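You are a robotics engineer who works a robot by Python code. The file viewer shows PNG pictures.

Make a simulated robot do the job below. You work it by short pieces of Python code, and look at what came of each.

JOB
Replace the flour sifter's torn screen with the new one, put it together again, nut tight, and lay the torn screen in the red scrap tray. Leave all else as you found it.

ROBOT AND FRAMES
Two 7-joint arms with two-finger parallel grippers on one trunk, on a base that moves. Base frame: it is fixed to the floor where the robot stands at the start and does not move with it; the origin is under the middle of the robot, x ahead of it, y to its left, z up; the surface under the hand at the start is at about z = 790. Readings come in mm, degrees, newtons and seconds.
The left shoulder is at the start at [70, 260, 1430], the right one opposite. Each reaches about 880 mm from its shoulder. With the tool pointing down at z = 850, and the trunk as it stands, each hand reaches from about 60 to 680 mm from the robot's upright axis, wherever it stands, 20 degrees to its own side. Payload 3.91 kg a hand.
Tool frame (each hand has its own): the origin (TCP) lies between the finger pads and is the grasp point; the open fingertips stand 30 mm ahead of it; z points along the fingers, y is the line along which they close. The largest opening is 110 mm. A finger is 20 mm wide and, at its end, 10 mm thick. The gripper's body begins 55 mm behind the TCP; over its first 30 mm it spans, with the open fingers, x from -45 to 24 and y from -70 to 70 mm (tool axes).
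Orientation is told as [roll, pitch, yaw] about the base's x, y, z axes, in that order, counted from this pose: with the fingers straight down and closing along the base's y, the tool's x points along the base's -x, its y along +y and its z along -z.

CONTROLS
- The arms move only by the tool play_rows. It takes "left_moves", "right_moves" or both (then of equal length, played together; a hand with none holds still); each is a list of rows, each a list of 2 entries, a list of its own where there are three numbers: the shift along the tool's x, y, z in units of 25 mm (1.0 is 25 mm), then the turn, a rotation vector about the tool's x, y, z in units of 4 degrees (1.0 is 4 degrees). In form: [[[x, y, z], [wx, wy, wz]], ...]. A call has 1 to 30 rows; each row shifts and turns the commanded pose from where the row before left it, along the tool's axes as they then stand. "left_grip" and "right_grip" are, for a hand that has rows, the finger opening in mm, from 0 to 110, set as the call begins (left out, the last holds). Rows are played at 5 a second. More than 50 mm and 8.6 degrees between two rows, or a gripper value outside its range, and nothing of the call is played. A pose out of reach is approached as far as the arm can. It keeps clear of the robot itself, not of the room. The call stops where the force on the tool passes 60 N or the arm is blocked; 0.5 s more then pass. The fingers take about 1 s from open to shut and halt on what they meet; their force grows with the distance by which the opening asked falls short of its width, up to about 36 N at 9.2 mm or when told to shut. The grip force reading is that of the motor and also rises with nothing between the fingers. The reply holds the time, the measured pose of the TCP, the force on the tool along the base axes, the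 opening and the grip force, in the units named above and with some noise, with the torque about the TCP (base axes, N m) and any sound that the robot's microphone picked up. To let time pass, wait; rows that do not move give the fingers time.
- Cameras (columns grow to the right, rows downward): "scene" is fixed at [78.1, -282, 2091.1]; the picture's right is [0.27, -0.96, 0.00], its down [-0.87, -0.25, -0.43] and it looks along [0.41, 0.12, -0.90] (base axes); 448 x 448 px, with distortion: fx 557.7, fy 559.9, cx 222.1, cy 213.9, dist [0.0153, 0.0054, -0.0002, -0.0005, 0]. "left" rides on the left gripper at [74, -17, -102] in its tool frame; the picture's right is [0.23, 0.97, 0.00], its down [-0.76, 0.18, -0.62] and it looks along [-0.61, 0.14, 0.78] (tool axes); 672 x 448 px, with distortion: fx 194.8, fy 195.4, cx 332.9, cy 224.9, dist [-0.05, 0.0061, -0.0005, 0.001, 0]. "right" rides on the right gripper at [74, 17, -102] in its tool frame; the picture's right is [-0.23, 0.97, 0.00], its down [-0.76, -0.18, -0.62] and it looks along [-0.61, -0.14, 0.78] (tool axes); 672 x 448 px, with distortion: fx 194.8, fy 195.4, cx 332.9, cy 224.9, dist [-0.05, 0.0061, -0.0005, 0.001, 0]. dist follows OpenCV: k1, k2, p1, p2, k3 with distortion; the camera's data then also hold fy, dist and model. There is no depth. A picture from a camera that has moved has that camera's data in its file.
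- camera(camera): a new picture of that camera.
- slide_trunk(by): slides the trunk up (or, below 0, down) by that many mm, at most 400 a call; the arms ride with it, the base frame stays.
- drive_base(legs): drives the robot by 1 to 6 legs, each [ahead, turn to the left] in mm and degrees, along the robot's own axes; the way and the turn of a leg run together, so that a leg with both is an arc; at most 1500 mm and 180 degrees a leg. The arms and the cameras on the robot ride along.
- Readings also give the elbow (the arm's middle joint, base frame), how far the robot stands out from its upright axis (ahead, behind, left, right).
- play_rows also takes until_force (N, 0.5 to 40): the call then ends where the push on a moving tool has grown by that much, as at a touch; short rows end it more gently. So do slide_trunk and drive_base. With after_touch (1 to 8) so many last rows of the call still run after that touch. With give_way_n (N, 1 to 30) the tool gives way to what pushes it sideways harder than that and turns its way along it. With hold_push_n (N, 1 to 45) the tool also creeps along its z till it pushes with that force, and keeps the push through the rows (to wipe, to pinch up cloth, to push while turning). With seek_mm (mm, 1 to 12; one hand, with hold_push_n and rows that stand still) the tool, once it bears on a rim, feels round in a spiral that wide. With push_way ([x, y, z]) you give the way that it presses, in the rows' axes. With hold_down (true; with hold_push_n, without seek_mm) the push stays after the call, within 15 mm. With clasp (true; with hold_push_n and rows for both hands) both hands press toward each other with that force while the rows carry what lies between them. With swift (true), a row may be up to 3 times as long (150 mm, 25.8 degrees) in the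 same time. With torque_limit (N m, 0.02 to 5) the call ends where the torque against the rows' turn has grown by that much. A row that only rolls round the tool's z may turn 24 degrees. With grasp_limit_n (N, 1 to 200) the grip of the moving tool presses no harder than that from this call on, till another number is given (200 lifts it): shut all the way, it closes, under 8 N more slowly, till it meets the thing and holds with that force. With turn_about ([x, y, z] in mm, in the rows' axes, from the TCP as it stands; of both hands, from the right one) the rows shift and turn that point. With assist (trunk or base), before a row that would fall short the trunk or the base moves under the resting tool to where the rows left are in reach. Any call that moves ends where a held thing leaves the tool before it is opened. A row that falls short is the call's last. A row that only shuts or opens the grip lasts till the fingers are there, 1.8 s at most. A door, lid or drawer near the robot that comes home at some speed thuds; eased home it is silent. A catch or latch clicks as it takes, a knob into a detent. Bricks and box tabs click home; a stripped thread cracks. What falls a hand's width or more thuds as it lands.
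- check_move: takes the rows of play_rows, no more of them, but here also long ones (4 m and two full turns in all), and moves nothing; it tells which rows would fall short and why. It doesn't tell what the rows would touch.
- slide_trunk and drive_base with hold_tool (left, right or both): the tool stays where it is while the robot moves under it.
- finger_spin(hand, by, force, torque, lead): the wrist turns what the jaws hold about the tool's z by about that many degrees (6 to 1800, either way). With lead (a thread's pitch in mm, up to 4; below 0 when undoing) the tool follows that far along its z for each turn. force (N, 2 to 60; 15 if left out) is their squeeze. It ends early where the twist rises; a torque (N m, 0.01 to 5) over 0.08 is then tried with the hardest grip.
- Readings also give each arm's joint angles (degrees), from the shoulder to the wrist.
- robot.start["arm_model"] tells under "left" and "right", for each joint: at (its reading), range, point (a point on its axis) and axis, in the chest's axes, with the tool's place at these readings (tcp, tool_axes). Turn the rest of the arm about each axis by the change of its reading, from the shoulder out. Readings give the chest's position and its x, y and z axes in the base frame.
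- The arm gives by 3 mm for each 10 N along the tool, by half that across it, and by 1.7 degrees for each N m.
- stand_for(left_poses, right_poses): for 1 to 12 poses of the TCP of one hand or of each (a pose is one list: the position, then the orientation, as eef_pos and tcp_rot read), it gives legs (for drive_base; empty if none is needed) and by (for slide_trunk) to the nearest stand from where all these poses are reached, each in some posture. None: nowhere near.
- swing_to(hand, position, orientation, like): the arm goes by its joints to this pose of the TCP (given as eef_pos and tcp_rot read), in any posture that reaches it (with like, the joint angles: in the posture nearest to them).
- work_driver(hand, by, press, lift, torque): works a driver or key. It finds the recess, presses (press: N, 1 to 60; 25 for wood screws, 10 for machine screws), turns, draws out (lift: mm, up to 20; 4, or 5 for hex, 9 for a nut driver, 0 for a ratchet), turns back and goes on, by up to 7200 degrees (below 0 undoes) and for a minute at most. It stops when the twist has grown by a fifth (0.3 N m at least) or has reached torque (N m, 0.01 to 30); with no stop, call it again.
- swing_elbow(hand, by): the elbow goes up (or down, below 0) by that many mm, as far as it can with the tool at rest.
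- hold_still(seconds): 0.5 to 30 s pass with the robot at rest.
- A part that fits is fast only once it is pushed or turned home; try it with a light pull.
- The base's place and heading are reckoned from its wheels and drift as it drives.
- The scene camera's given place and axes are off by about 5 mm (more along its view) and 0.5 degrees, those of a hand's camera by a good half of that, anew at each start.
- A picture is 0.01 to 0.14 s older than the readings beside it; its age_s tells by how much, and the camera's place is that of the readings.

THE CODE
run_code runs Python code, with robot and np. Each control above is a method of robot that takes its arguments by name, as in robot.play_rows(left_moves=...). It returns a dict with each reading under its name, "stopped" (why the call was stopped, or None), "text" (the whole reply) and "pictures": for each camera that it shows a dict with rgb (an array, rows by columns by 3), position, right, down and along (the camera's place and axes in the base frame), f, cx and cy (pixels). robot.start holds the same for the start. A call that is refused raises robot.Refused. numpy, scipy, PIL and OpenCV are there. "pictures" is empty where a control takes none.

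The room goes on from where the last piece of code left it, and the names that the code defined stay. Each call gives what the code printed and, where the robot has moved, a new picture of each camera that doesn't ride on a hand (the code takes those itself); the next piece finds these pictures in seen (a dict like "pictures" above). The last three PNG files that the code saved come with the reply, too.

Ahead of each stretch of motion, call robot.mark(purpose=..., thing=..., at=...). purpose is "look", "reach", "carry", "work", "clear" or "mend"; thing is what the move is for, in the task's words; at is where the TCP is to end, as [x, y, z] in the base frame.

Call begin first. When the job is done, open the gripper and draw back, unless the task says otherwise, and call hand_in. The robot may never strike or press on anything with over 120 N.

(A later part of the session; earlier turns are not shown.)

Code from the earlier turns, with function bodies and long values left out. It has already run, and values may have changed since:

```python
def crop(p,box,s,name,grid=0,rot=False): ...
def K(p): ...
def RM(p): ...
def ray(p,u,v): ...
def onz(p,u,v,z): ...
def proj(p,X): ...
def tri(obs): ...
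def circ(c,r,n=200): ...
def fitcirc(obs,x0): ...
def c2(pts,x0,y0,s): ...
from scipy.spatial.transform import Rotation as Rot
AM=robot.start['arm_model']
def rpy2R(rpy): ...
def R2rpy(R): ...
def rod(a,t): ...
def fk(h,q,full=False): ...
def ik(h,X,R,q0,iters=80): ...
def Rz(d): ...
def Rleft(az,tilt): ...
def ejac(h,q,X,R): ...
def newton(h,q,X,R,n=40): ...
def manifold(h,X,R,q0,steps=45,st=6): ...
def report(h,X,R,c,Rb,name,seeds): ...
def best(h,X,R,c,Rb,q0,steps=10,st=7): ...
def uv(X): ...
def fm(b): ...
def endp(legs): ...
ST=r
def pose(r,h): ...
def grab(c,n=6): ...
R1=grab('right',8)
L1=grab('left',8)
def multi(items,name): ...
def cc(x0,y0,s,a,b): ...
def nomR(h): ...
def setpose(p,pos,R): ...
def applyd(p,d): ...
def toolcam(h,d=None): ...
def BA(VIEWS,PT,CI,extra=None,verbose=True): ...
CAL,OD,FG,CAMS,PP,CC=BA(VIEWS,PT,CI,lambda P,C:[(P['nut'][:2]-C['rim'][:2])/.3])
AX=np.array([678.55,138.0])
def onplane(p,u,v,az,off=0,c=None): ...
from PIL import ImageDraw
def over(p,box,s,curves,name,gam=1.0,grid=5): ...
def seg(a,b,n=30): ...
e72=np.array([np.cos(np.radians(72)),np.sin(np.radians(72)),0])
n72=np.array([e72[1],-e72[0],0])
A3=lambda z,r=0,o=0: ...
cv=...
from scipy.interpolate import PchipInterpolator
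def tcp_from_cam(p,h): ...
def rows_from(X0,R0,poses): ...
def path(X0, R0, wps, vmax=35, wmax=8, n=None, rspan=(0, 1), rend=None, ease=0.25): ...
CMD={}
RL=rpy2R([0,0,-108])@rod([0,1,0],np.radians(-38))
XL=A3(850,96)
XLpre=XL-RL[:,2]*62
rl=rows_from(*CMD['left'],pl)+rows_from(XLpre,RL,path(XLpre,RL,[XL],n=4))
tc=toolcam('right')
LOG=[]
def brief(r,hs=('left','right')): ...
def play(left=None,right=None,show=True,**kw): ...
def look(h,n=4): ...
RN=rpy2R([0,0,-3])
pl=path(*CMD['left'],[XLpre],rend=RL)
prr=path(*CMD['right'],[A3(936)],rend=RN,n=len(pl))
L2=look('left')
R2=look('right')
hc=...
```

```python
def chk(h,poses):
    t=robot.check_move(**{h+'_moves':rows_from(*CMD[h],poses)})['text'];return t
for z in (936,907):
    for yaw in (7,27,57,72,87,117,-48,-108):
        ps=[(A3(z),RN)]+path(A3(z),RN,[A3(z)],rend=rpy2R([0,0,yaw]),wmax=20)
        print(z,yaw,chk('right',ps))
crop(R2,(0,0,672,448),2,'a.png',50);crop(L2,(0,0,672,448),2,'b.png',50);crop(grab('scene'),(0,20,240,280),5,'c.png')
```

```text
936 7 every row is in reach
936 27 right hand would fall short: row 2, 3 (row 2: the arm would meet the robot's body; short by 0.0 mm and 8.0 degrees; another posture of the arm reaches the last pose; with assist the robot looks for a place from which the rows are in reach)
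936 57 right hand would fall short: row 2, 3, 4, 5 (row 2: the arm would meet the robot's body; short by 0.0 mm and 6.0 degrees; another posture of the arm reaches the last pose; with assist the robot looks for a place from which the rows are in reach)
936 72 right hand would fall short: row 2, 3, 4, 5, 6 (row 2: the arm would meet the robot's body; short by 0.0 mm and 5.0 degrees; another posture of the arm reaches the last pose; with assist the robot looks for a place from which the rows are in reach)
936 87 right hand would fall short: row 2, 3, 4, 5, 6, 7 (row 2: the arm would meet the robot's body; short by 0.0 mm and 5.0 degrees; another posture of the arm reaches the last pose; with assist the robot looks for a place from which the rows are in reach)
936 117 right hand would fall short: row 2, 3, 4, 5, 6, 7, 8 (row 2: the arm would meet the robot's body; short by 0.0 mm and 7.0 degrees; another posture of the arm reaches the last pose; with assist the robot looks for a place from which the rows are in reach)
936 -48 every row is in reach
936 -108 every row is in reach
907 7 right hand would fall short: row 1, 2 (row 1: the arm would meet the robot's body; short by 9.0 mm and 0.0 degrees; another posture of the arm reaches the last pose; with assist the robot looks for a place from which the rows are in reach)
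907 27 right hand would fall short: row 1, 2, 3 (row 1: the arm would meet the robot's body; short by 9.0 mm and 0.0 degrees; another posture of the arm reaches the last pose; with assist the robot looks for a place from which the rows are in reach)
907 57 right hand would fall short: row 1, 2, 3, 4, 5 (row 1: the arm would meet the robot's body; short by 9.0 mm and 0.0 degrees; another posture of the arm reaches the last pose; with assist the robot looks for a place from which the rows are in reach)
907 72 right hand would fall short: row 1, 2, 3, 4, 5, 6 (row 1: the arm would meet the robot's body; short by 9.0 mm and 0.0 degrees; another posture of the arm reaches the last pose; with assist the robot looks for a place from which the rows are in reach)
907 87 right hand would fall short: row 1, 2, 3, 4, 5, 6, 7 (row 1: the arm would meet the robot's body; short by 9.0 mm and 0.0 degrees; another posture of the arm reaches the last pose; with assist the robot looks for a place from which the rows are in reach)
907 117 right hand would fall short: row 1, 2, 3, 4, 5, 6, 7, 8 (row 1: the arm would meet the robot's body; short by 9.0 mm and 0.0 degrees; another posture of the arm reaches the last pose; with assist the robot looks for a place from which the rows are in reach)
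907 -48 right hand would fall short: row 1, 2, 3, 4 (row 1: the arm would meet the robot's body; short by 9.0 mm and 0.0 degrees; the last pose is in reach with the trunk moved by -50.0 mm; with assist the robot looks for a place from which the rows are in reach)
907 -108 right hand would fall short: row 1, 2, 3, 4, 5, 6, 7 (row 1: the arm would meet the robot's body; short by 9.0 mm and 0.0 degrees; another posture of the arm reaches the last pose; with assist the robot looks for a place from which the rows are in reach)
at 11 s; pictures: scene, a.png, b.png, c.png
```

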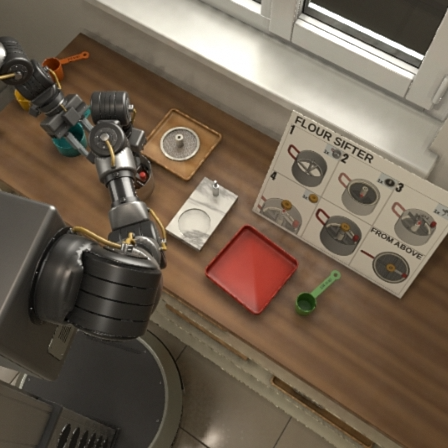

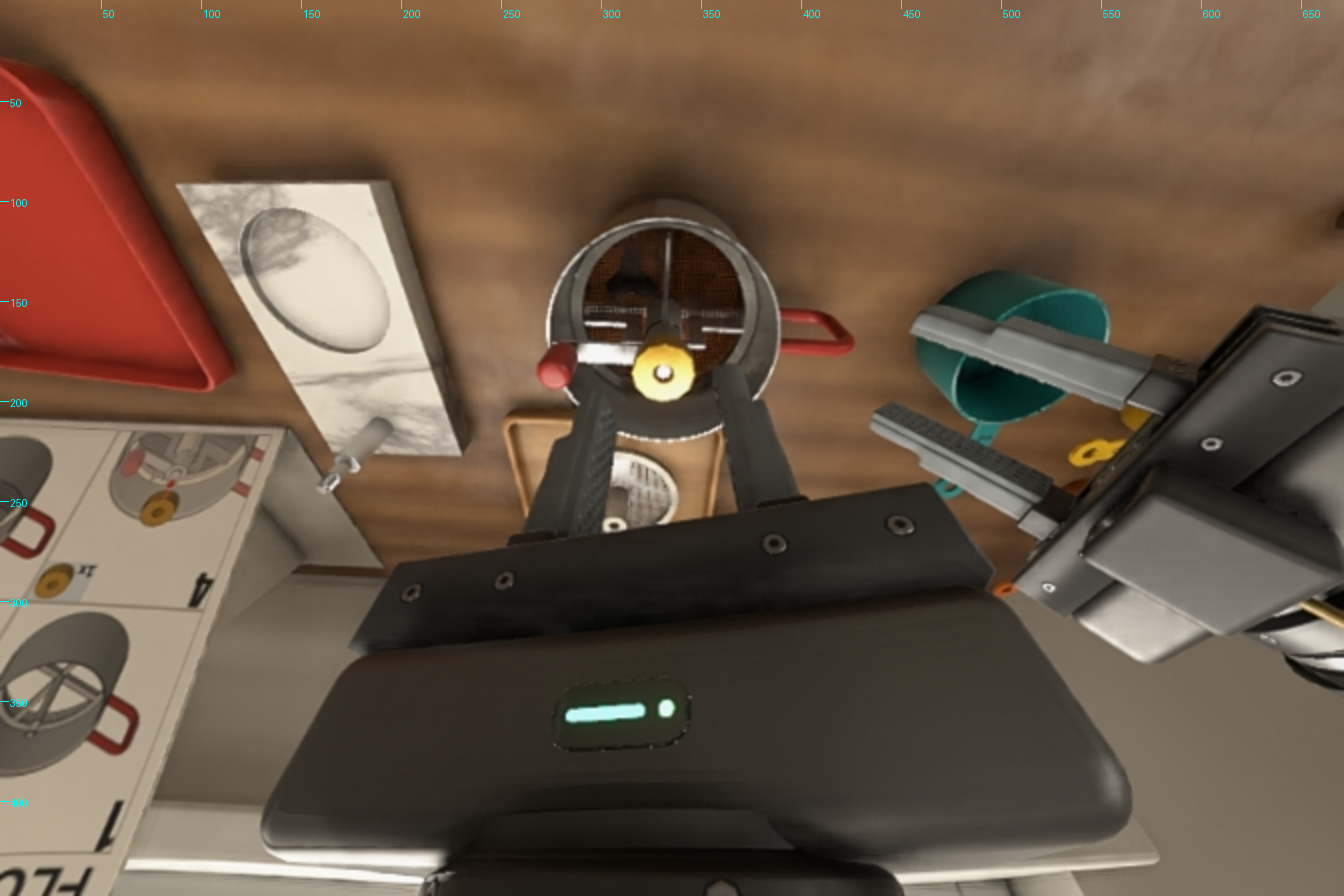

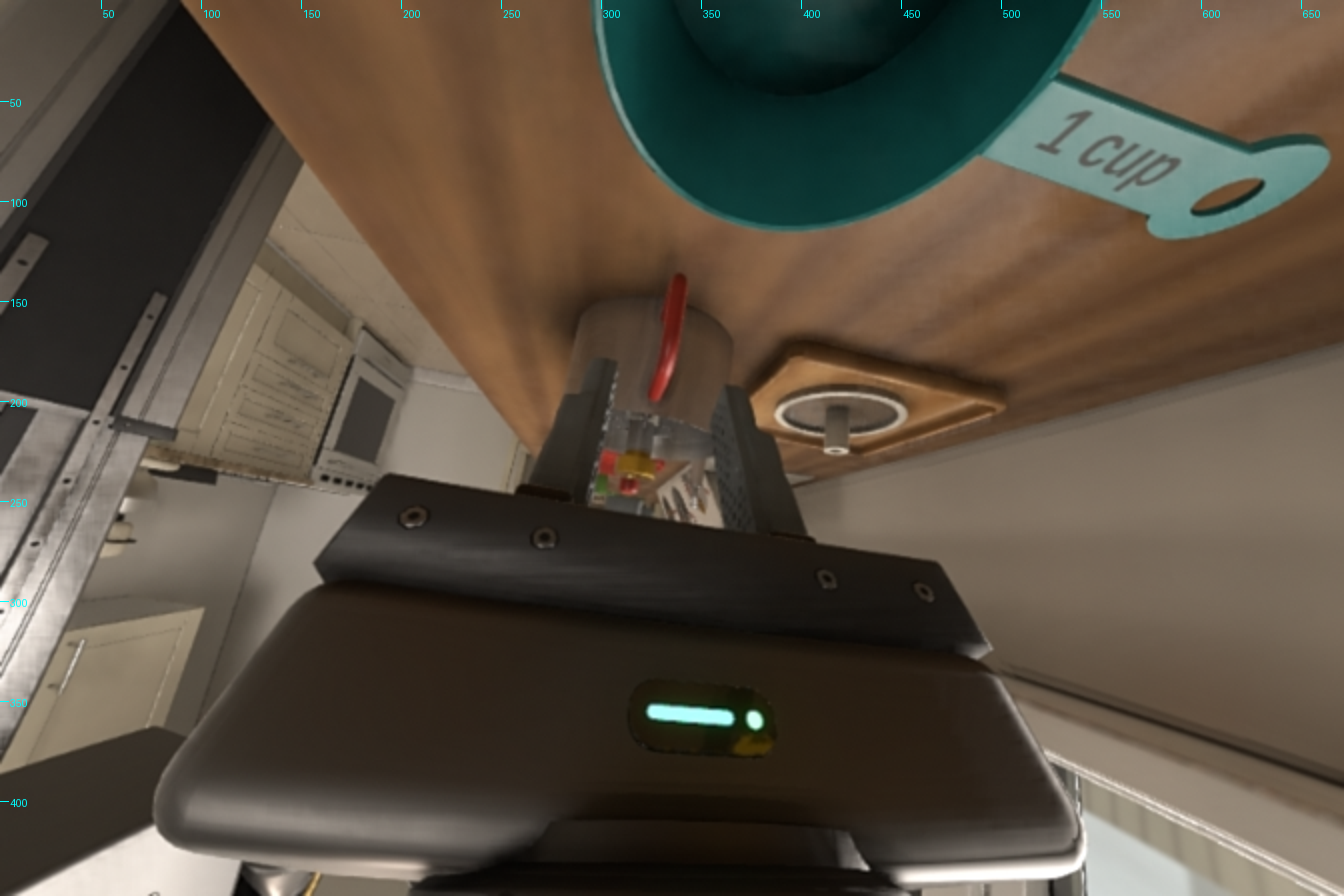

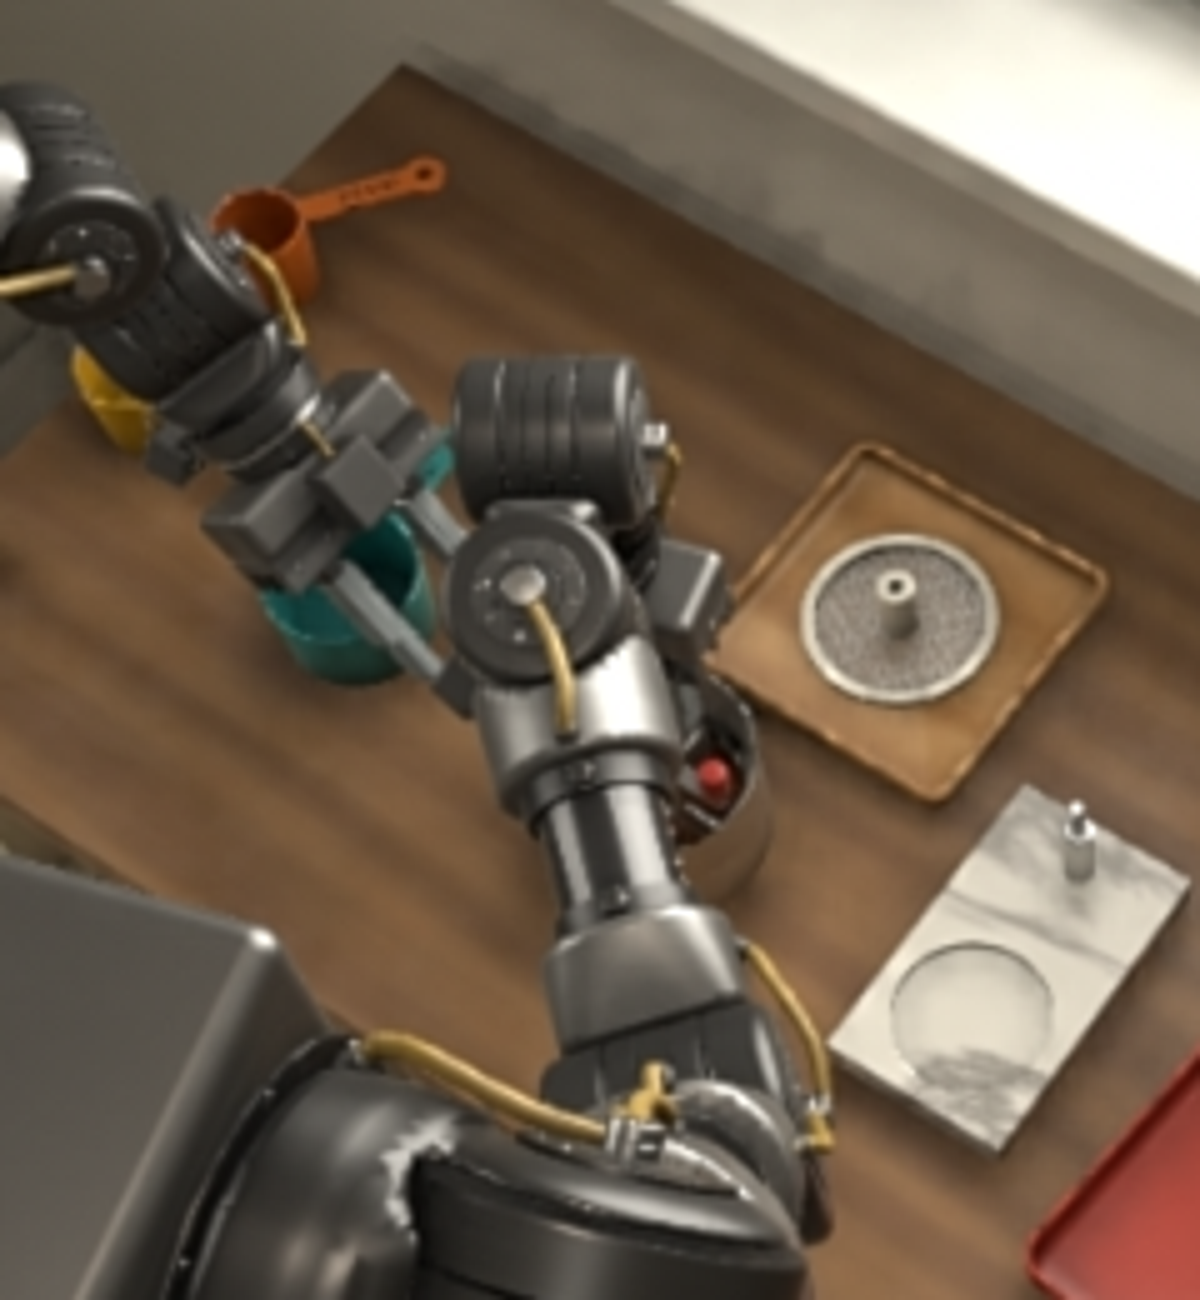

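```python
import re
def route(h,legs,vmax=15,wmax=8):
    X,R=CMD[h];ps=[]
    for Xn,yaw in legs:
        Rn=rpy2R([0,0,yaw]) if np.isscalar(yaw) else yaw
        ps+=path(X,R,[Xn],rend=Rn,vmax=vmax,wmax=wmax,ease=0);X,R=np.array(Xn,float),Rn
    return ps
def tchk(legs,vmax=15,wmax=8,h='right'):
    ps=route(h,legs,vmax,wmax)
    t=chk(h,ps);m=re.search(r'row (\d+)',t)
    if m and 'short' in t:
        i=int(m.group(1))-1;return f'{len(ps)} rows; first short at {ps[i][0].round()} yaw {R2rpy(ps[i][1])[2]:.0f}: '+t[t.find('('):t.find('; with assist')]
    return t
for yaw in (-3,-18,-33,-63,-93,-108,-123,-153,-180):
    print(yaw,tchk([(A3(936),yaw),(A3(906),yaw),(A3(840),yaw)],8,14))
print(tchk([(A3(936),60)],8,3))
print(tchk([(A3(936),-108),(A3(990),-108)],8,14))
```

```text
-3 14 rows; first short at [679. 138. 921.] yaw -3: (row 3: the arm would meet the robot's body; short by 8.0 mm and 0.0 degrees; another posture of the arm reaches the last pose
-18 15 rows; first short at [679. 138. 914.] yaw -18: (row 5: the arm would meet the robot's body; short by 7.0 mm and 0.0 degrees; another posture of the arm reaches the last pose
-33 16 rows; first short at [679. 138. 914.] yaw -33: (row 6: the arm would meet the robot's body; short by 4.0 mm and 0.0 degrees; another posture of the arm reaches the last pose
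-63 18 rows; first short at [679. 138. 906.] yaw -63: (row 9: the arm would meet the robot's body; short by 5.0 mm and 0.0 degrees; another posture of the arm reaches the last pose
-93 20 rows; first short at [679. 138. 906.] yaw -93: (row 11: the arm would meet the robot's body; short by 5.0 mm and 0.0 degrees; another posture of the arm reaches the last pose
-108 21 rows; first short at [679. 138. 906.] yaw -108: (row 12: the arm would meet the robot's body; short by 5.0 mm and 0.0 degrees; another posture of the arm reaches the last pose
-123 22 rows; first short at [679. 138. 906.] yaw -123: (row 13: the arm would meet the robot's body; short by 5.0 mm and 0.0 degrees; another posture of the arm reaches the last pose
-153 24 rows; first short at [679. 138. 906.] yaw -153: (row 15: the arm would meet the robot's body; short by 5.0 mm and 0.0 degrees; another posture of the arm reaches the last pose
-180 26 rows; first short at [679. 138. 906.] yaw -180: (row 17: the arm would meet the robot's body; short by 5.0 mm and 0.0 degrees; another posture of the arm reaches the last pose
every row is in reach
every row is in reach
at 11 s; pictures: scene
```

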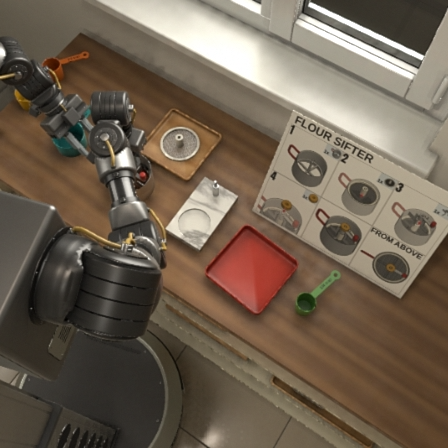

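```python
r=LOG[-1][0];print(r['chest position'],r['right_elbow'],r['left_elbow'])
PEG=np.array([701.1,-82.6]);DISH=np.array([607.3,-52.]);NEW=np.array([827.4,54.5]);TRAY=np.array([540,-220.])
PO={'nut':A3(906),'up':A3(970),'low':A3(850),'dish':np.r_[DISH,836],'peg':np.r_[PEG,895],'pegup':np.r_[PEG,965],'tray':np.r_[TRAY,835],'trayup':np.r_[TRAY,900],'new':np.r_[NEW,840],'newup':np.r_[NEW,930]}
rg=np.array(AM['right']['range'])
def m6(q): return np.minimum(q-rg[:,0],rg[:,1]-q)[:6].min()
def scan(c,th,seed,yaw,steps=25,st=6,need=lambda q:True):
    Rb=Rz(th)
    for k,X in PO.items():
        o=manifold('right',Rb.T@(X-c),Rb.T@rpy2R([0,0,yaw]),seed,steps=steps,st=st)
        o=[a for a in o if need(a[1])]
        if not o: print('  ',k,'--');continue
        b=max(o,key=lambda a:m6(a[1]));ok=[a for a in o if m6(a[1])>3]
        print('  ',k,round(m6(b[1])),b[1].round(),'el',(Rb@b[2]+c).round(),'q2 range',(round(min(a[1][1] for a in ok)),round(max(a[1][1] for a in ok))) if ok else None)
for dz in (-30,):
    print('down',dz);scan(np.array([171.5,178,1430+dz]),-1,[23.6,-9.7,-31.9,80.6,16.6,-106.3,18.5],-3,14,4)
for dz in (-130,-200,-260):
    print('up',dz);scan(np.array([171.5,178,1430+dz]),-1,[100,5,-120,90,-55,14,117],72,16,6,lambda q:q[2]<0)
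```

```text
[173.2, 178.1, 1400.6] [412.8, -6.5, 1071.2] [585.0, 518.0, 1252.8]
down -30
   nut 13 [  24.  -10.  -34.   75.   29. -101.    9.] el [ 410.   -2. 1072.] q2 range (-13, -10)
   up 3 [  24.  -12.  -26.   85.    1. -112.   29.] el [ 412.    3. 1074.] q2 range (-14, -10)
   low 13 [ 23. -10. -22.  65. -23. -90.  49.] el [ 412.   -9. 1071.] q2 range (-18, -10)
   dish 19 [  4.  -1.  -6.  91.  -1. -96.   8.] el [ 297.  -78. 1025.] q2 range (-2, 3)
   peg 13 [  19.   -0.   -1.   82.    0. -102.    3.] el [ 392.  -83. 1053.] q2 range (-3, 3)
   pegup 1 [  22.   -0.   -2.   92.    1. -114.    2.] el [ 405.  -85. 1060.] q2 range None
   tray 19 [ -1.  -1.  24.  98.  -1. -96. -20.] el [ 257.  -92. 1021.] q2 range (-3, 8)
   trayup 7 [  -0.    0.   23.  109.    1. -108.  -22.] el [ 263.  -97. 1022.] q2 range (-5, 17)
   new --
   newup 15 [ 49.  -8. -10.  35. -27. -84.  41.] el [ 542.  -34. 1179.] q2 range (-18, -8)
up -130
   nut 22 [  91.   -1. -120.   84.  -60.    4.  102.] el [ 615.  -57. 1288.] q2 range (-9, 3)
   up 23 [  99.   -0. -120.   90.  -60.   10.  107.] el [ 613.  -62. 1347.] q2 range (-10, 4)
   low 21 [  81.   -1. -116.   75.  -63.   -3.   94.] el [ 608.  -57. 1226.] q2 range (-9, 2)
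   dish 26 [  80.   29. -120.  104.  -58.  -16.   90.] el [ 571. -248. 1226.] q2 range (19, 33)
   peg 24 [  89.   28. -120.   90.  -60.   -1.   79.] el [ 580. -245. 1279.] q2 range (20, 32)
   pegup 22 [ 101.   28. -125.   98.  -59.    6.   85.] el [ 577. -246. 1347.] q2 range (23, 33)
   tray 28 [  75.   58. -115.  112.  -56.  -21.   66.] el [ 444. -394. 1229.] q2 range (51, 60)
   trayup 23 [  90.   60. -123.  120.  -61.  -16.   74.] el [ 445. -400. 1282.] q2 range (54, 63)
   new 1 [  76.  -13. -146.   20.  -50.   40.   72.] el [ 586.    9. 1184.] q2 range None
   newup 19 [  88.   -4. -127.   40.  -63.   26.   68.] el [ 612.  -36. 1270.] q2 range (-12, -4)
up -200
   nut 23 [ 100.   -0. -120.   90.  -60.   10.  107.] el [ 612.  -62. 1281.] q2 range (-10, 3)
   up 23 [ 109.    0. -120.   94.  -59.   17.  110.] el [ 600.  -65. 1338.] q2 range (-9, 4)
   low 22 [  92.   -1. -120.   85.  -61.    5.  103.] el [ 616.  -60. 1228.] q2 range (-10, 3)
   dish 23 [  91.   30. -121.  113.  -61.  -11.   98.] el [ 576. -253. 1218.] q2 range (22, 34)
   peg 22 [ 101.   28. -125.   98.  -59.    6.   85.] el [ 577. -246. 1277.] q2 range (23, 33)
   pegup 20 [ 111.   28. -127.  102.  -61.   13.   88.] el [ 563. -247. 1334.] q2 range (23, 33)
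   tray 23 [  91.   60. -123.  121.  -61.  -16.   74.] el [ 444. -401. 1215.] q2 range (55, 63)
   trayup 16 [ 103.   61. -125.  128.  -67.   -9.   80.] el [ 435. -406. 1260.] q2 range (56, 65)
   new 17 [  86.   -6. -128.   36.  -62.   27.   67.] el [ 609.  -28. 1183.] q2 range (-15, -6)
   newup 19 [  97.   -2. -127.   49.  -65.   29.   73.] el [ 614.  -52. 1259.] q2 range (-4, -2)
up -260
   nut 23 [ 109.    0. -120.   94.  -59.   17.  110.] el [ 601.  -64. 1276.] q2 range (-9, 4)
   up 23 [ 117.    0. -120.   96.  -58.   24.  112.] el [ 581.  -66. 1330.] q2 range (-9, 4)
   low 23 [ 101.   -0. -120.   91.  -60.   10.  108.] el [ 612.  -63. 1224.] q2 range (-10, 3)
   dish 22 [ 100.   30. -122.  119.  -62.   -5.  103.] el [ 573. -255. 1214.] q2 range (22, 34)
   peg 20 [ 107.   29. -123.  101.  -64.   11.   86.] el [ 566. -253. 1257.] q2 range (22, 33)
   pegup 19 [ 117.   29. -124.  103.  -65.   19.   88.] el [ 548. -250. 1311.] q2 range (22, 32)
   tray 17 [ 103.   61. -126.  127.  -67.   -9.   79.] el [ 436. -406. 1198.] q2 range (56, 64)
   trayup 12 [ 116.   62. -127.  132.  -72.   -0.   83.] el [ 421. -408. 1241.] q2 range (58, 65)
   new 19 [  94.   -3. -128.   47.  -63.   28.   72.] el [ 615.  -47. 1177.] q2 range (-5, -3)
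   newup 18 [ 105.   -2. -129.   53.  -65.   35.   75.] el [ 608.  -54. 1246.] q2 range (-4, -1)
at 11 s; pictures: none, as the robot has not moved
```

```python
cch=np.array([172,178,1400.6]);Rb=Rz(-1)
qa=np.array(LOG[-1][0]['right_joint angles'])
def sim(qa,qb,c=cch):
    for t in np.linspace(0,1,11):
        x,R,pts,ax=fk('right',qa+(qb-qa)*t,True)
        print(round(t,1),(Rb@x+c).round(),(Rb@R)[:,2].round(2),'wrist',(Rb@pts[5]+c).round(),'el',(Rb@pts[3]+c).round())
qb,ok=newton('right',[104,0,-120,92,-60,14,108],Rb.T@(A3(936+170)-cch),Rb.T@rpy2R([0,0,87]));print(qb,ok)
sim(qa,qb)
qa2,ok=newton('right',qa,Rb.T@(A3(985)-cch),Rb.T@RN);print(qa2)
sim(qa2,qb)
import inspect
print([m for m in dir(robot) if not m.startswith('_')])
```

```text
[ 105.39   -0.54 -121.86   92.8   -57.38   13.9    95.  ] True
0.0 [678. 138. 936.] [-0. -0. -1.] wrist [ 678.  139. 1126.] el [ 411.   -7. 1072.]
0.1 [ 752.  186. 1008.] [ 0.37  0.01 -0.93] wrist [ 681.  184. 1184.] el [ 454.   -9. 1098.]
0.2 [ 794.  247. 1085.] [ 0.65  0.13 -0.75] wrist [ 671.  222. 1228.] el [ 493.  -13. 1129.]
0.3 [ 799.  313. 1152.] [ 0.77  0.33 -0.55] wrist [ 654.  252. 1257.] el [ 527.  -16. 1164.]
0.4 [ 775.  372. 1193.] [ 0.74  0.53 -0.41] wrist [ 635.  271. 1272.] el [ 556.  -21. 1203.]
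0.5 [ 736.  410. 1201.] [ 0.6   0.7  -0.39] wrist [ 622.  277. 1275.] el [ 579.  -26. 1246.]
0.6 [ 697.  418. 1181.] [ 0.42  0.77 -0.48] wrist [ 617.  272. 1271.] el [ 597.  -31. 1291.]
0.7 [ 671.  391. 1145.] [ 0.26  0.72 -0.64] wrist [ 621.  254. 1267.] el [ 609.  -37. 1338.]
0.8 [ 663.  329. 1110.] [ 0.14  0.55 -0.82] wrist [ 635.  225. 1266.] el [ 615.  -44. 1387.]
0.9 [ 669.  241. 1094.] [ 0.07  0.29 -0.95] wrist [ 656.  185. 1275.] el [ 614.  -52. 1436.]
1.0 [ 679.  138. 1106.] [ 0.  0. -1.] wrist [ 679.  138. 1296.] el [ 607.  -60. 1485.]
[  26.14   -9.11  -33.07   86.76   17.02 -114.48   19.95]
0.0 [679. 138. 985.] [-0.  0. -1.] wrist [ 678.  138. 1175.] el [ 425.  -10. 1079.]
0.1 [ 747.  183. 1049.] [ 0.38 -0.   -0.93] wrist [ 675.  184. 1225.] el [ 466.  -13. 1106.]
0.2 [ 785.  242. 1120.] [ 0.66  0.11 -0.74] wrist [ 660.  222. 1261.] el [ 502.  -16. 1137.]
0.3 [ 790.  308. 1179.] [ 0.79  0.3  -0.54] wrist [ 641.  252. 1282.] el [ 534.  -19. 1173.]
0.4 [ 767.  367. 1214.] [ 0.76  0.51 -0.4 ] wrist [ 622.  270. 1290.] el [ 561.  -23. 1211.]
0.5 [ 730.  406. 1216.] [ 0.63  0.68 -0.37] wrist [ 610.  277. 1287.] el [ 583.  -28. 1253.]
0.6 [ 693.  416. 1191.] [ 0.45  0.76 -0.46] wrist [ 607.  271. 1279.] el [ 599.  -33. 1297.]
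0.7 [ 669.  389. 1150.] [ 0.29  0.72 -0.64] wrist [ 614.  253. 1271.] el [ 610.  -39. 1343.]
0.8 [ 662.  328. 1113.] [ 0.17  0.55 -0.82] wrist [ 631.  224. 1269.] el [ 615.  -45. 1390.]
0.9 [ 669.  240. 1095.] [ 0.08  0.29 -0.95] wrist [ 654.  185. 1276.] el [ 614.  -52. 1438.]
1.0 [ 679.  138. 1106.] [ 0.  0. -1.] wrist [ 679.  138. 1296.] el [ 607.  -60. 1485.]
['Refused', 'start']
at 11 s; pictures: none, as the robot has not moved
```

```python
ql=np.array(LOG[-1][0]['left_joint angles'])
xl,Rl_,ptl,_=fk('left',ql,True);Lp=np.array([Rb@p+cch for p in list(ptl[3:])+[xl]])
Ls=np.vstack([seg(Lp[i],Lp[i+1],12) for i in range(len(Lp)-1)])
def metrics(qa,qb):
    xs=[];dm=1e9
    for t in np.linspace(0,1,31):
        x,R,pts,ax=fk('right',qa+(qb-qa)*t,True);P=np.array([Rb@p+cch for p in list(pts[3:])+[x+30*R[:,2]]])
        Rs=np.vstack([seg(P[i],P[i+1],10) for i in range(len(P)-1)]);xs.append(Rb@x+cch)
        dm=min(dm,np.linalg.norm(Rs[:,None]-Ls[None],axis=2).min()) if t>0.12 else dm
    xs=np.array(xs);ln=seg(xs[0],xs[-1],60)
    return round(np.linalg.norm(xs[:,None]-ln[None],axis=2).min(1).max()),round(dm),xs[:,2].min().round(),xs[:,0].max().round(),xs[:,1].max().round()
for X in ([678,138,1106],[660,50,1106],[640,-20,1106],[600,-60,1106],[700,0,1106],[740,0,1106],[640,-20,1050]):
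    o=manifold('right',Rb.T@(np.array(X,float)-cch),Rb.T@rpy2R([0,0,87]),[104,10,-120,92,-60,14,95],12,6)
    o=[a for a in o if m6(a[1])>8 and a[1][2]<0]
    for a in (o[0],o[len(o)//2],o[-1]): print(X,a[1].round(),metrics(qa,a[1]))
```

```text
[678, 138, 1106] [ 114.   -7. -139.   95.  -37.   20.  104.] (346, 13, np.float64(936.0), np.float64(794.0), np.float64(466.0))
[678, 138, 1106] [ 104.    0. -119.   92.  -61.   13.   94.] (289, 8, np.float64(936.0), np.float64(802.0), np.float64(412.0))
[678, 138, 1106] [  95.    3. -105.   90.  -75.    6.   88.] (253, 15, np.float64(936.0), np.float64(805.0), np.float64(375.0))
[660, 50, 1106] [ 115.    6. -139.  107.  -40.   12.   98.] (371, 17, np.float64(936.0), np.float64(798.0), np.float64(408.0))
[660, 50, 1106] [ 105.   13. -121.  106.  -60.    7.   92.] (325, 44, np.float64(936.0), np.float64(807.0), np.float64(359.0))
[660, 50, 1106] [  96.   17. -106.  104.  -75.    3.   89.] (290, 65, np.float64(936.0), np.float64(811.0), np.float64(322.0))
[640, -20, 1106] [ 115.   17. -139.  115.  -44.    7.   92.] (352, 54, np.float64(936.0), np.float64(802.0), np.float64(355.0))
[640, -20, 1106] [ 107.   23. -124.  114.  -60.    4.   89.] (320, 81, np.float64(936.0), np.float64(811.0), np.float64(315.0))
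[640, -20, 1106] [  98.   27. -108.  113.  -74.    1.   86.] (290, 113, np.float64(936.0), np.float64(816.0), np.float64(278.0))
[600, -60, 1106] [ 114.   26. -137.  124.  -49.    0.   91.] (334, 86, np.float64(936.0), np.float64(803.0), np.float64(318.0))
[600, -60, 1106] [ 108.   31. -125.  124.  -60.   -1.   90.] (315, 108, np.float64(936.0), np.float64(809.0), np.float64(289.0))
[600, -60, 1106] [  98.   35. -109.  123.  -74.   -2.   89.] (289, 137, np.float64(936.0), np.float64(814.0), np.float64(255.0))
[700, 0, 1106] [ 112.   14. -136.  100.  -47.   14.   86.] (336, 35, np.float64(936.0), np.float64(809.0), np.float64(359.0))
[700, 0, 1106] [ 106.   18. -125.   99.  -58.   11.   82.] (311, 67, np.float64(936.0), np.float64(816.0), np.float64(328.0))
[700, 0, 1106] [  98.   21. -110.   97.  -73.    5.   77.] (277, 107, np.float64(936.0), np.float64(823.0), np.float64(288.0))
[740, 0, 1106] [ 110.   11. -137.   90.  -47.   20.   80.] (326, 35, np.float64(936.0), np.float64(812.0), np.float64(362.0))
[740, 0, 1106] [ 104.   16. -123.   88.  -61.   14.   74.] (291, 82, np.float64(936.0), np.float64(822.0), np.float64(320.0))
[740, 0, 1106] [  96.   19. -108.   85.  -75.    7.   68.] (257, 122, np.float64(936.0), np.float64(830.0), np.float64(279.0))
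[640, -20, 1050] [ 106.   17. -138.  111.  -45.    1.   89.] (315, 40, np.float64(936.0), np.float64(795.0), np.float64(342.0))
[640, -20, 1050] [  98.   23. -123.  110.  -60.   -2.   86.] (283, 81, np.float64(936.0), np.float64(803.0), np.float64(300.0))
[640, -20, 1050] [  89.   27. -107.  108.  -74.   -6.   82.] (253, 115, np.float64(936.0), np.float64(807.0), np.float64(261.0))
at 11 s; pictures: none, as the robot has not moved
```

```python
Rt=rod([np.sin(np.radians(25)),-np.cos(np.radians(25)),0],np.radians(22))@RN
print(Rt[:,2])
ps=path(*CMD['right'],[[682,125,965],[705,70,1010]],rend=Rt,rspan=(0.1,1),wmax=6,vmax=28)
t=chk('right',ps);print(len(ps),t)
Xs=np.array([670,70,1106.])
o=manifold('right',Rb.T@(Xs-cch),Rb.T@rpy2R([0,0,87]),[104,10,-120,92,-60,14,95],12,4)
like=min([a for a in o if a[1][2]<0],key=lambda a:abs(a[1][4]+64))[1];print(like)
if t.startswith('every'):
    robot.mark(purpose='reach',thing='nut',at=[678.5,138,907])
    r=play(right=ps)
    try:
        r=robot.swing_to(hand='right',position=[float(v) for v in Xs],orientation=[0,0,87],like=[float(v) for v in like])
        CMD['right']=(Xs,rpy2R([0,0,87]));brief(r)
    except robot.Refused as e: print('refused',e)
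```

```text
[ 0.34  0.16 -0.93]
5 every row is in reach
[ 102.2    11.38 -115.97  100.95  -64.77    7.43   90.46]
t=12.6 stopped=None
 left: pos [717.6, 267.0, 896.4] rot [0.1, -38.0, -108.2] cmd [720.  265.6 898.9] [  -0.  -38. -108.] F [-0.4, -0.4, -0.2] T [-0.02, 0.0, 0.03] w 40.1 g 0.1 q [67.8, 17.5, -110.4, 58.0, -38.2, 29.2, 30.0]
 right: pos [705.8, 72.6, 1010.4] rot [11.0, -19.1, -4.6] cmd [ 705.   70. 1010.] [ 10.7 -19.3  -4.8] F [-1.0, -0.8, 0.0] T [-0.01, -0.01, -0.03] w 41.7 g 0.2 q [17.3, -4.7, -22.7, 104.2, 21.1, -100.7, 5.3]
 trunk [-910.0, 30.0]
  > right joints allow a turn about the tool's z of: [190.0, -50.0]
t=16.1 stopped=None
 left: pos [717.5, 267.0, 896.2] rot [0.1, -37.8, -108.1] cmd [720.  265.6 898.9] [  -0.  -38. -108.] F [-0.3, 0.3, -0.1] T [-0.01, 0.01, -0.01] w 40.1 g 0.0 q [68.0, 17.3, -111.2, 57.9, -37.3, 29.6, 30.5]
 right: pos [669.0, 69.9, 1105.9] rot [-0.3, -0.2, 86.9] cmd [ 670.   70. 1106.] [ 0.  0. 87.] F [0.2, 0.2, 0.4] T [0.01, 0.01, 0.0] w 41.7 g 0.0 q [100.7, 12.2, -113.8, 101.0, -66.8, 6.0, 90.1]
 trunk [-910.0, 30.0]
at 16 s; pictures: scene
```

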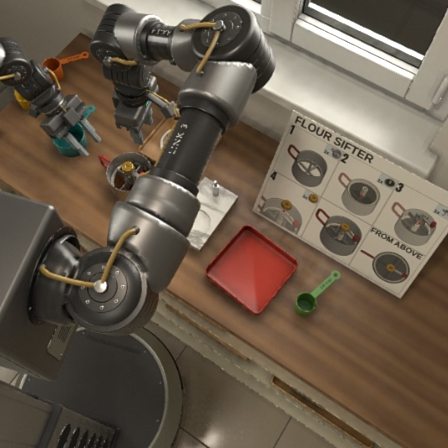

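```python
robot.mark(purpose='reach',thing='nut',at=[678.5,138,907])
r=robot.slide_trunk(by=-160,hold_tool='left')
CMD['right']=(CMD['right'][0]+[0,0,-160],CMD['right'][1]);brief(r);print(r['chest position'],r['left_elbow'],r['right_elbow'])
L3=look('left');R3=look('right')
for h,p in (('right',R3),('left',L3)):
    X,R=tcp_from_cam(p['raw'],h);print(h,X,R2rpy(R))
over(L3,(180,60,500,300),4,hc,'a.png',0.8,20);over(R3,(200,80,480,290),5,hc,'b.png',0.8,10)
print(tchk([(A3(936),87),(A3(906),87),(A3(906),177),(A3(906),87),(A3(850),72),(A3(970),72),(np.r_[PEG,965],72),(np.r_[PEG,895],72)],40,24))
```

```text
t=19.1 stopped=None
 left: pos [716.9, 265.9, 896.4] rot [0.1, -38.0, -108.2] cmd [720.  265.6 898.9] [  -0.  -38. -108.] F [0.7, -0.7, 0.1] T [-0.01, 0.01, -0.01] w 40.1 g 0.2 q [82.6, 27.1, -103.7, 82.3, -47.4, 24.9, 42.9]
 right: pos [670.3, 69.4, 947.1] rot [-0.3, -0.1, 87.0] cmd [670.  70. 946.] [ 0.  0. 87.] F [-0.2, 0.4, -0.3] T [0.03, 0.0, 0.01] w 41.7 g 0.1 q [101.3, 12.0, -114.6, 101.1, -66.1, 6.4, 90.2]
 trunk [-750.0, 190.0]
[171.8, 177.3, 1243.0] [597.6, 579.7, 1191.6] [610.6, -141.8, 1303.7]
right [670.61  69.41 947.47] [-0.25 -0.23 86.77]
left [717.77 265.88 897.84] [  -0.11  -37.94 -107.86]
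every row is in reach
at 19 s; pictures: scene, a.png, b.png
```

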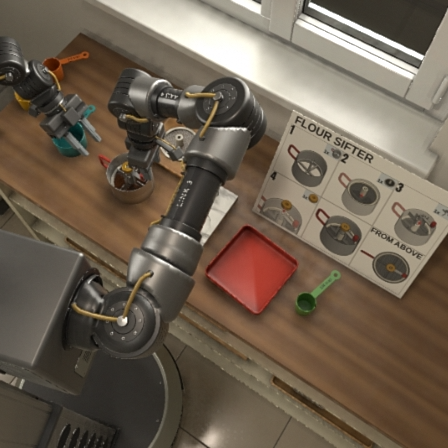

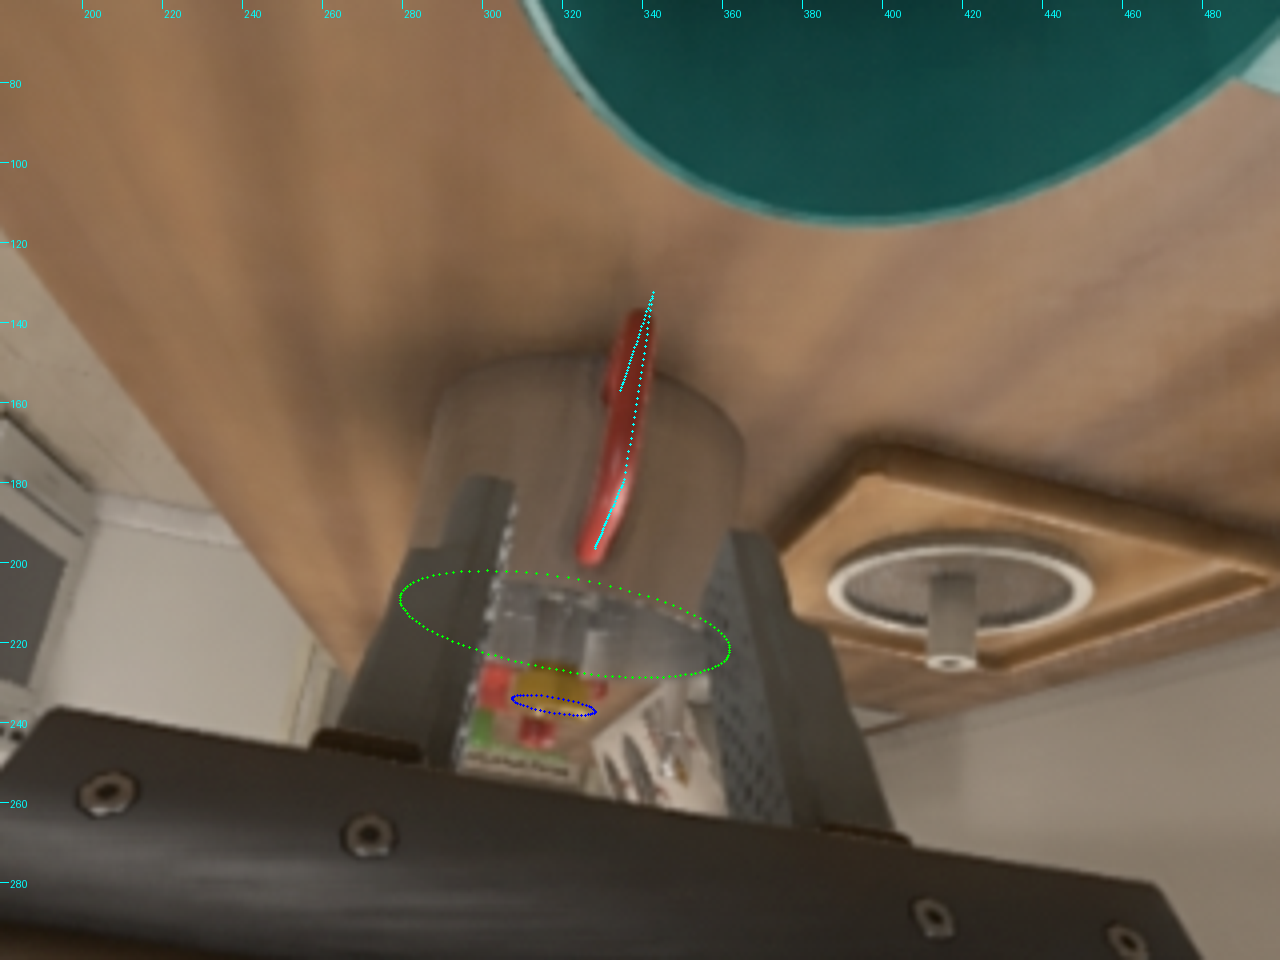

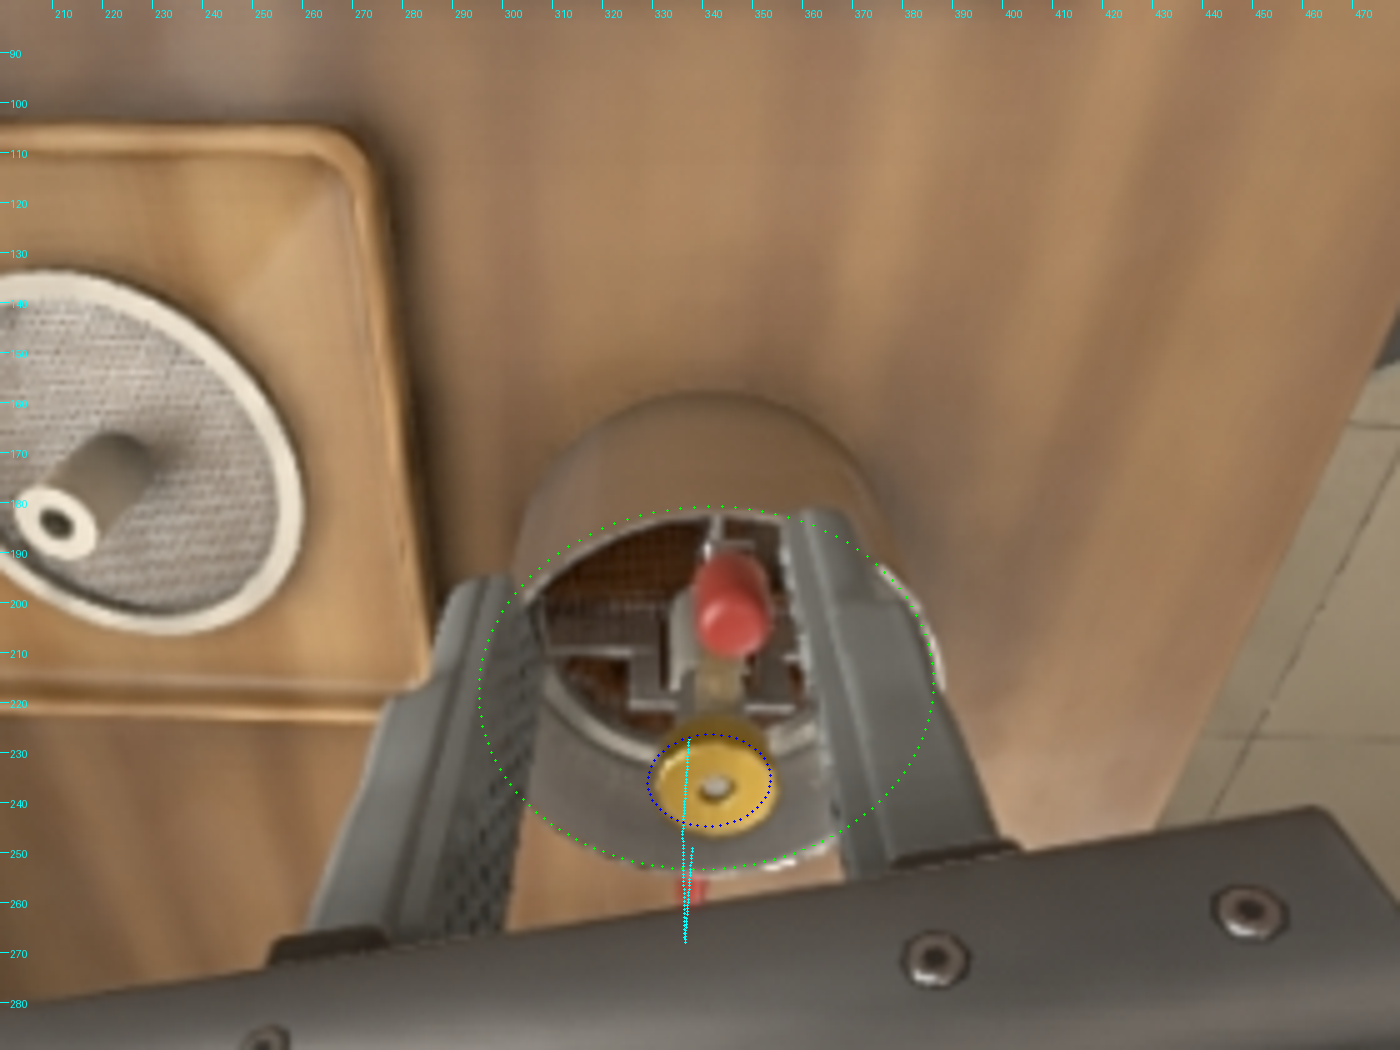

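```python
CMD['left']=(np.array([717.4,265.8,896.7]),RL)
XL2=XL-1.2*n72
R87=rpy2R([0,0,87])
robot.mark(purpose='reach',thing="sifter's handle",at=[float(v) for v in XL2])
pl=path(*CMD['left'],[XL2],n=6,ease=0.6)
prr=path(*CMD['right'],[[674,110,942],A3(926)+[-1,0.5,0]],rend=R87,n=6,ease=0.5)
r=play(left=pl,right=prr,left_grip=30,right_grip=40,show=False)
print(r['stopped'],r['left_ft_force'])
if not r['stopped']:
    r=play(left=[CMD['left']],left_grip=0)
L4=look('left');R4=look('right')
for h,p in (('right',R4),('left',L4)):
    X,R=tcp_from_cam(p['raw'],h);print(h,X,R2rpy(R))
over(L4,(180,60,500,300),4,hc,'a.png',0.8,20);over(R4,(250,90,430,270),7,hc,'b.png',0.8,10)
```

```text
None [-0.5, -0.3, -0.3]
t=21.5 stopped=None
 left: pos [706.3, 229.8, 849.8] rot [0.0, -38.0, -108.2] cmd [707.1 229.7 850. ] [   0.  -38. -108.] F [-0.2, 0.0, 0.3] T [-0.12, 0.03, 0.03] w 8.1 g 35.9 q [77.2, 22.0, -104.0, 78.3, -44.5, 21.2, 42.2]
 right: pos [677.3, 138.2, 925.0] rot [0.2, 0.0, 87.1] cmd [677.6 138.5 926. ] [ 0.  0. 87.] F [-0.5, -0.1, 0.5] T [0.02, 0.03, -0.02] w 39.5 g 0.0 q [97.5, 1.6, -113.8, 89.9, -66.5, 7.8, 90.3]
 trunk [-750.0, 190.0]
  > left joints allow a turn about the tool's z of: [240.0, -150.0]
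right [677.7  138.62 926.2 ] [ 0.18  0.03 86.85]
left [706.32 230.04 850.91] [  -0.07  -37.98 -107.81]
at 22 s; pictures: scene, a.png, b.png
```

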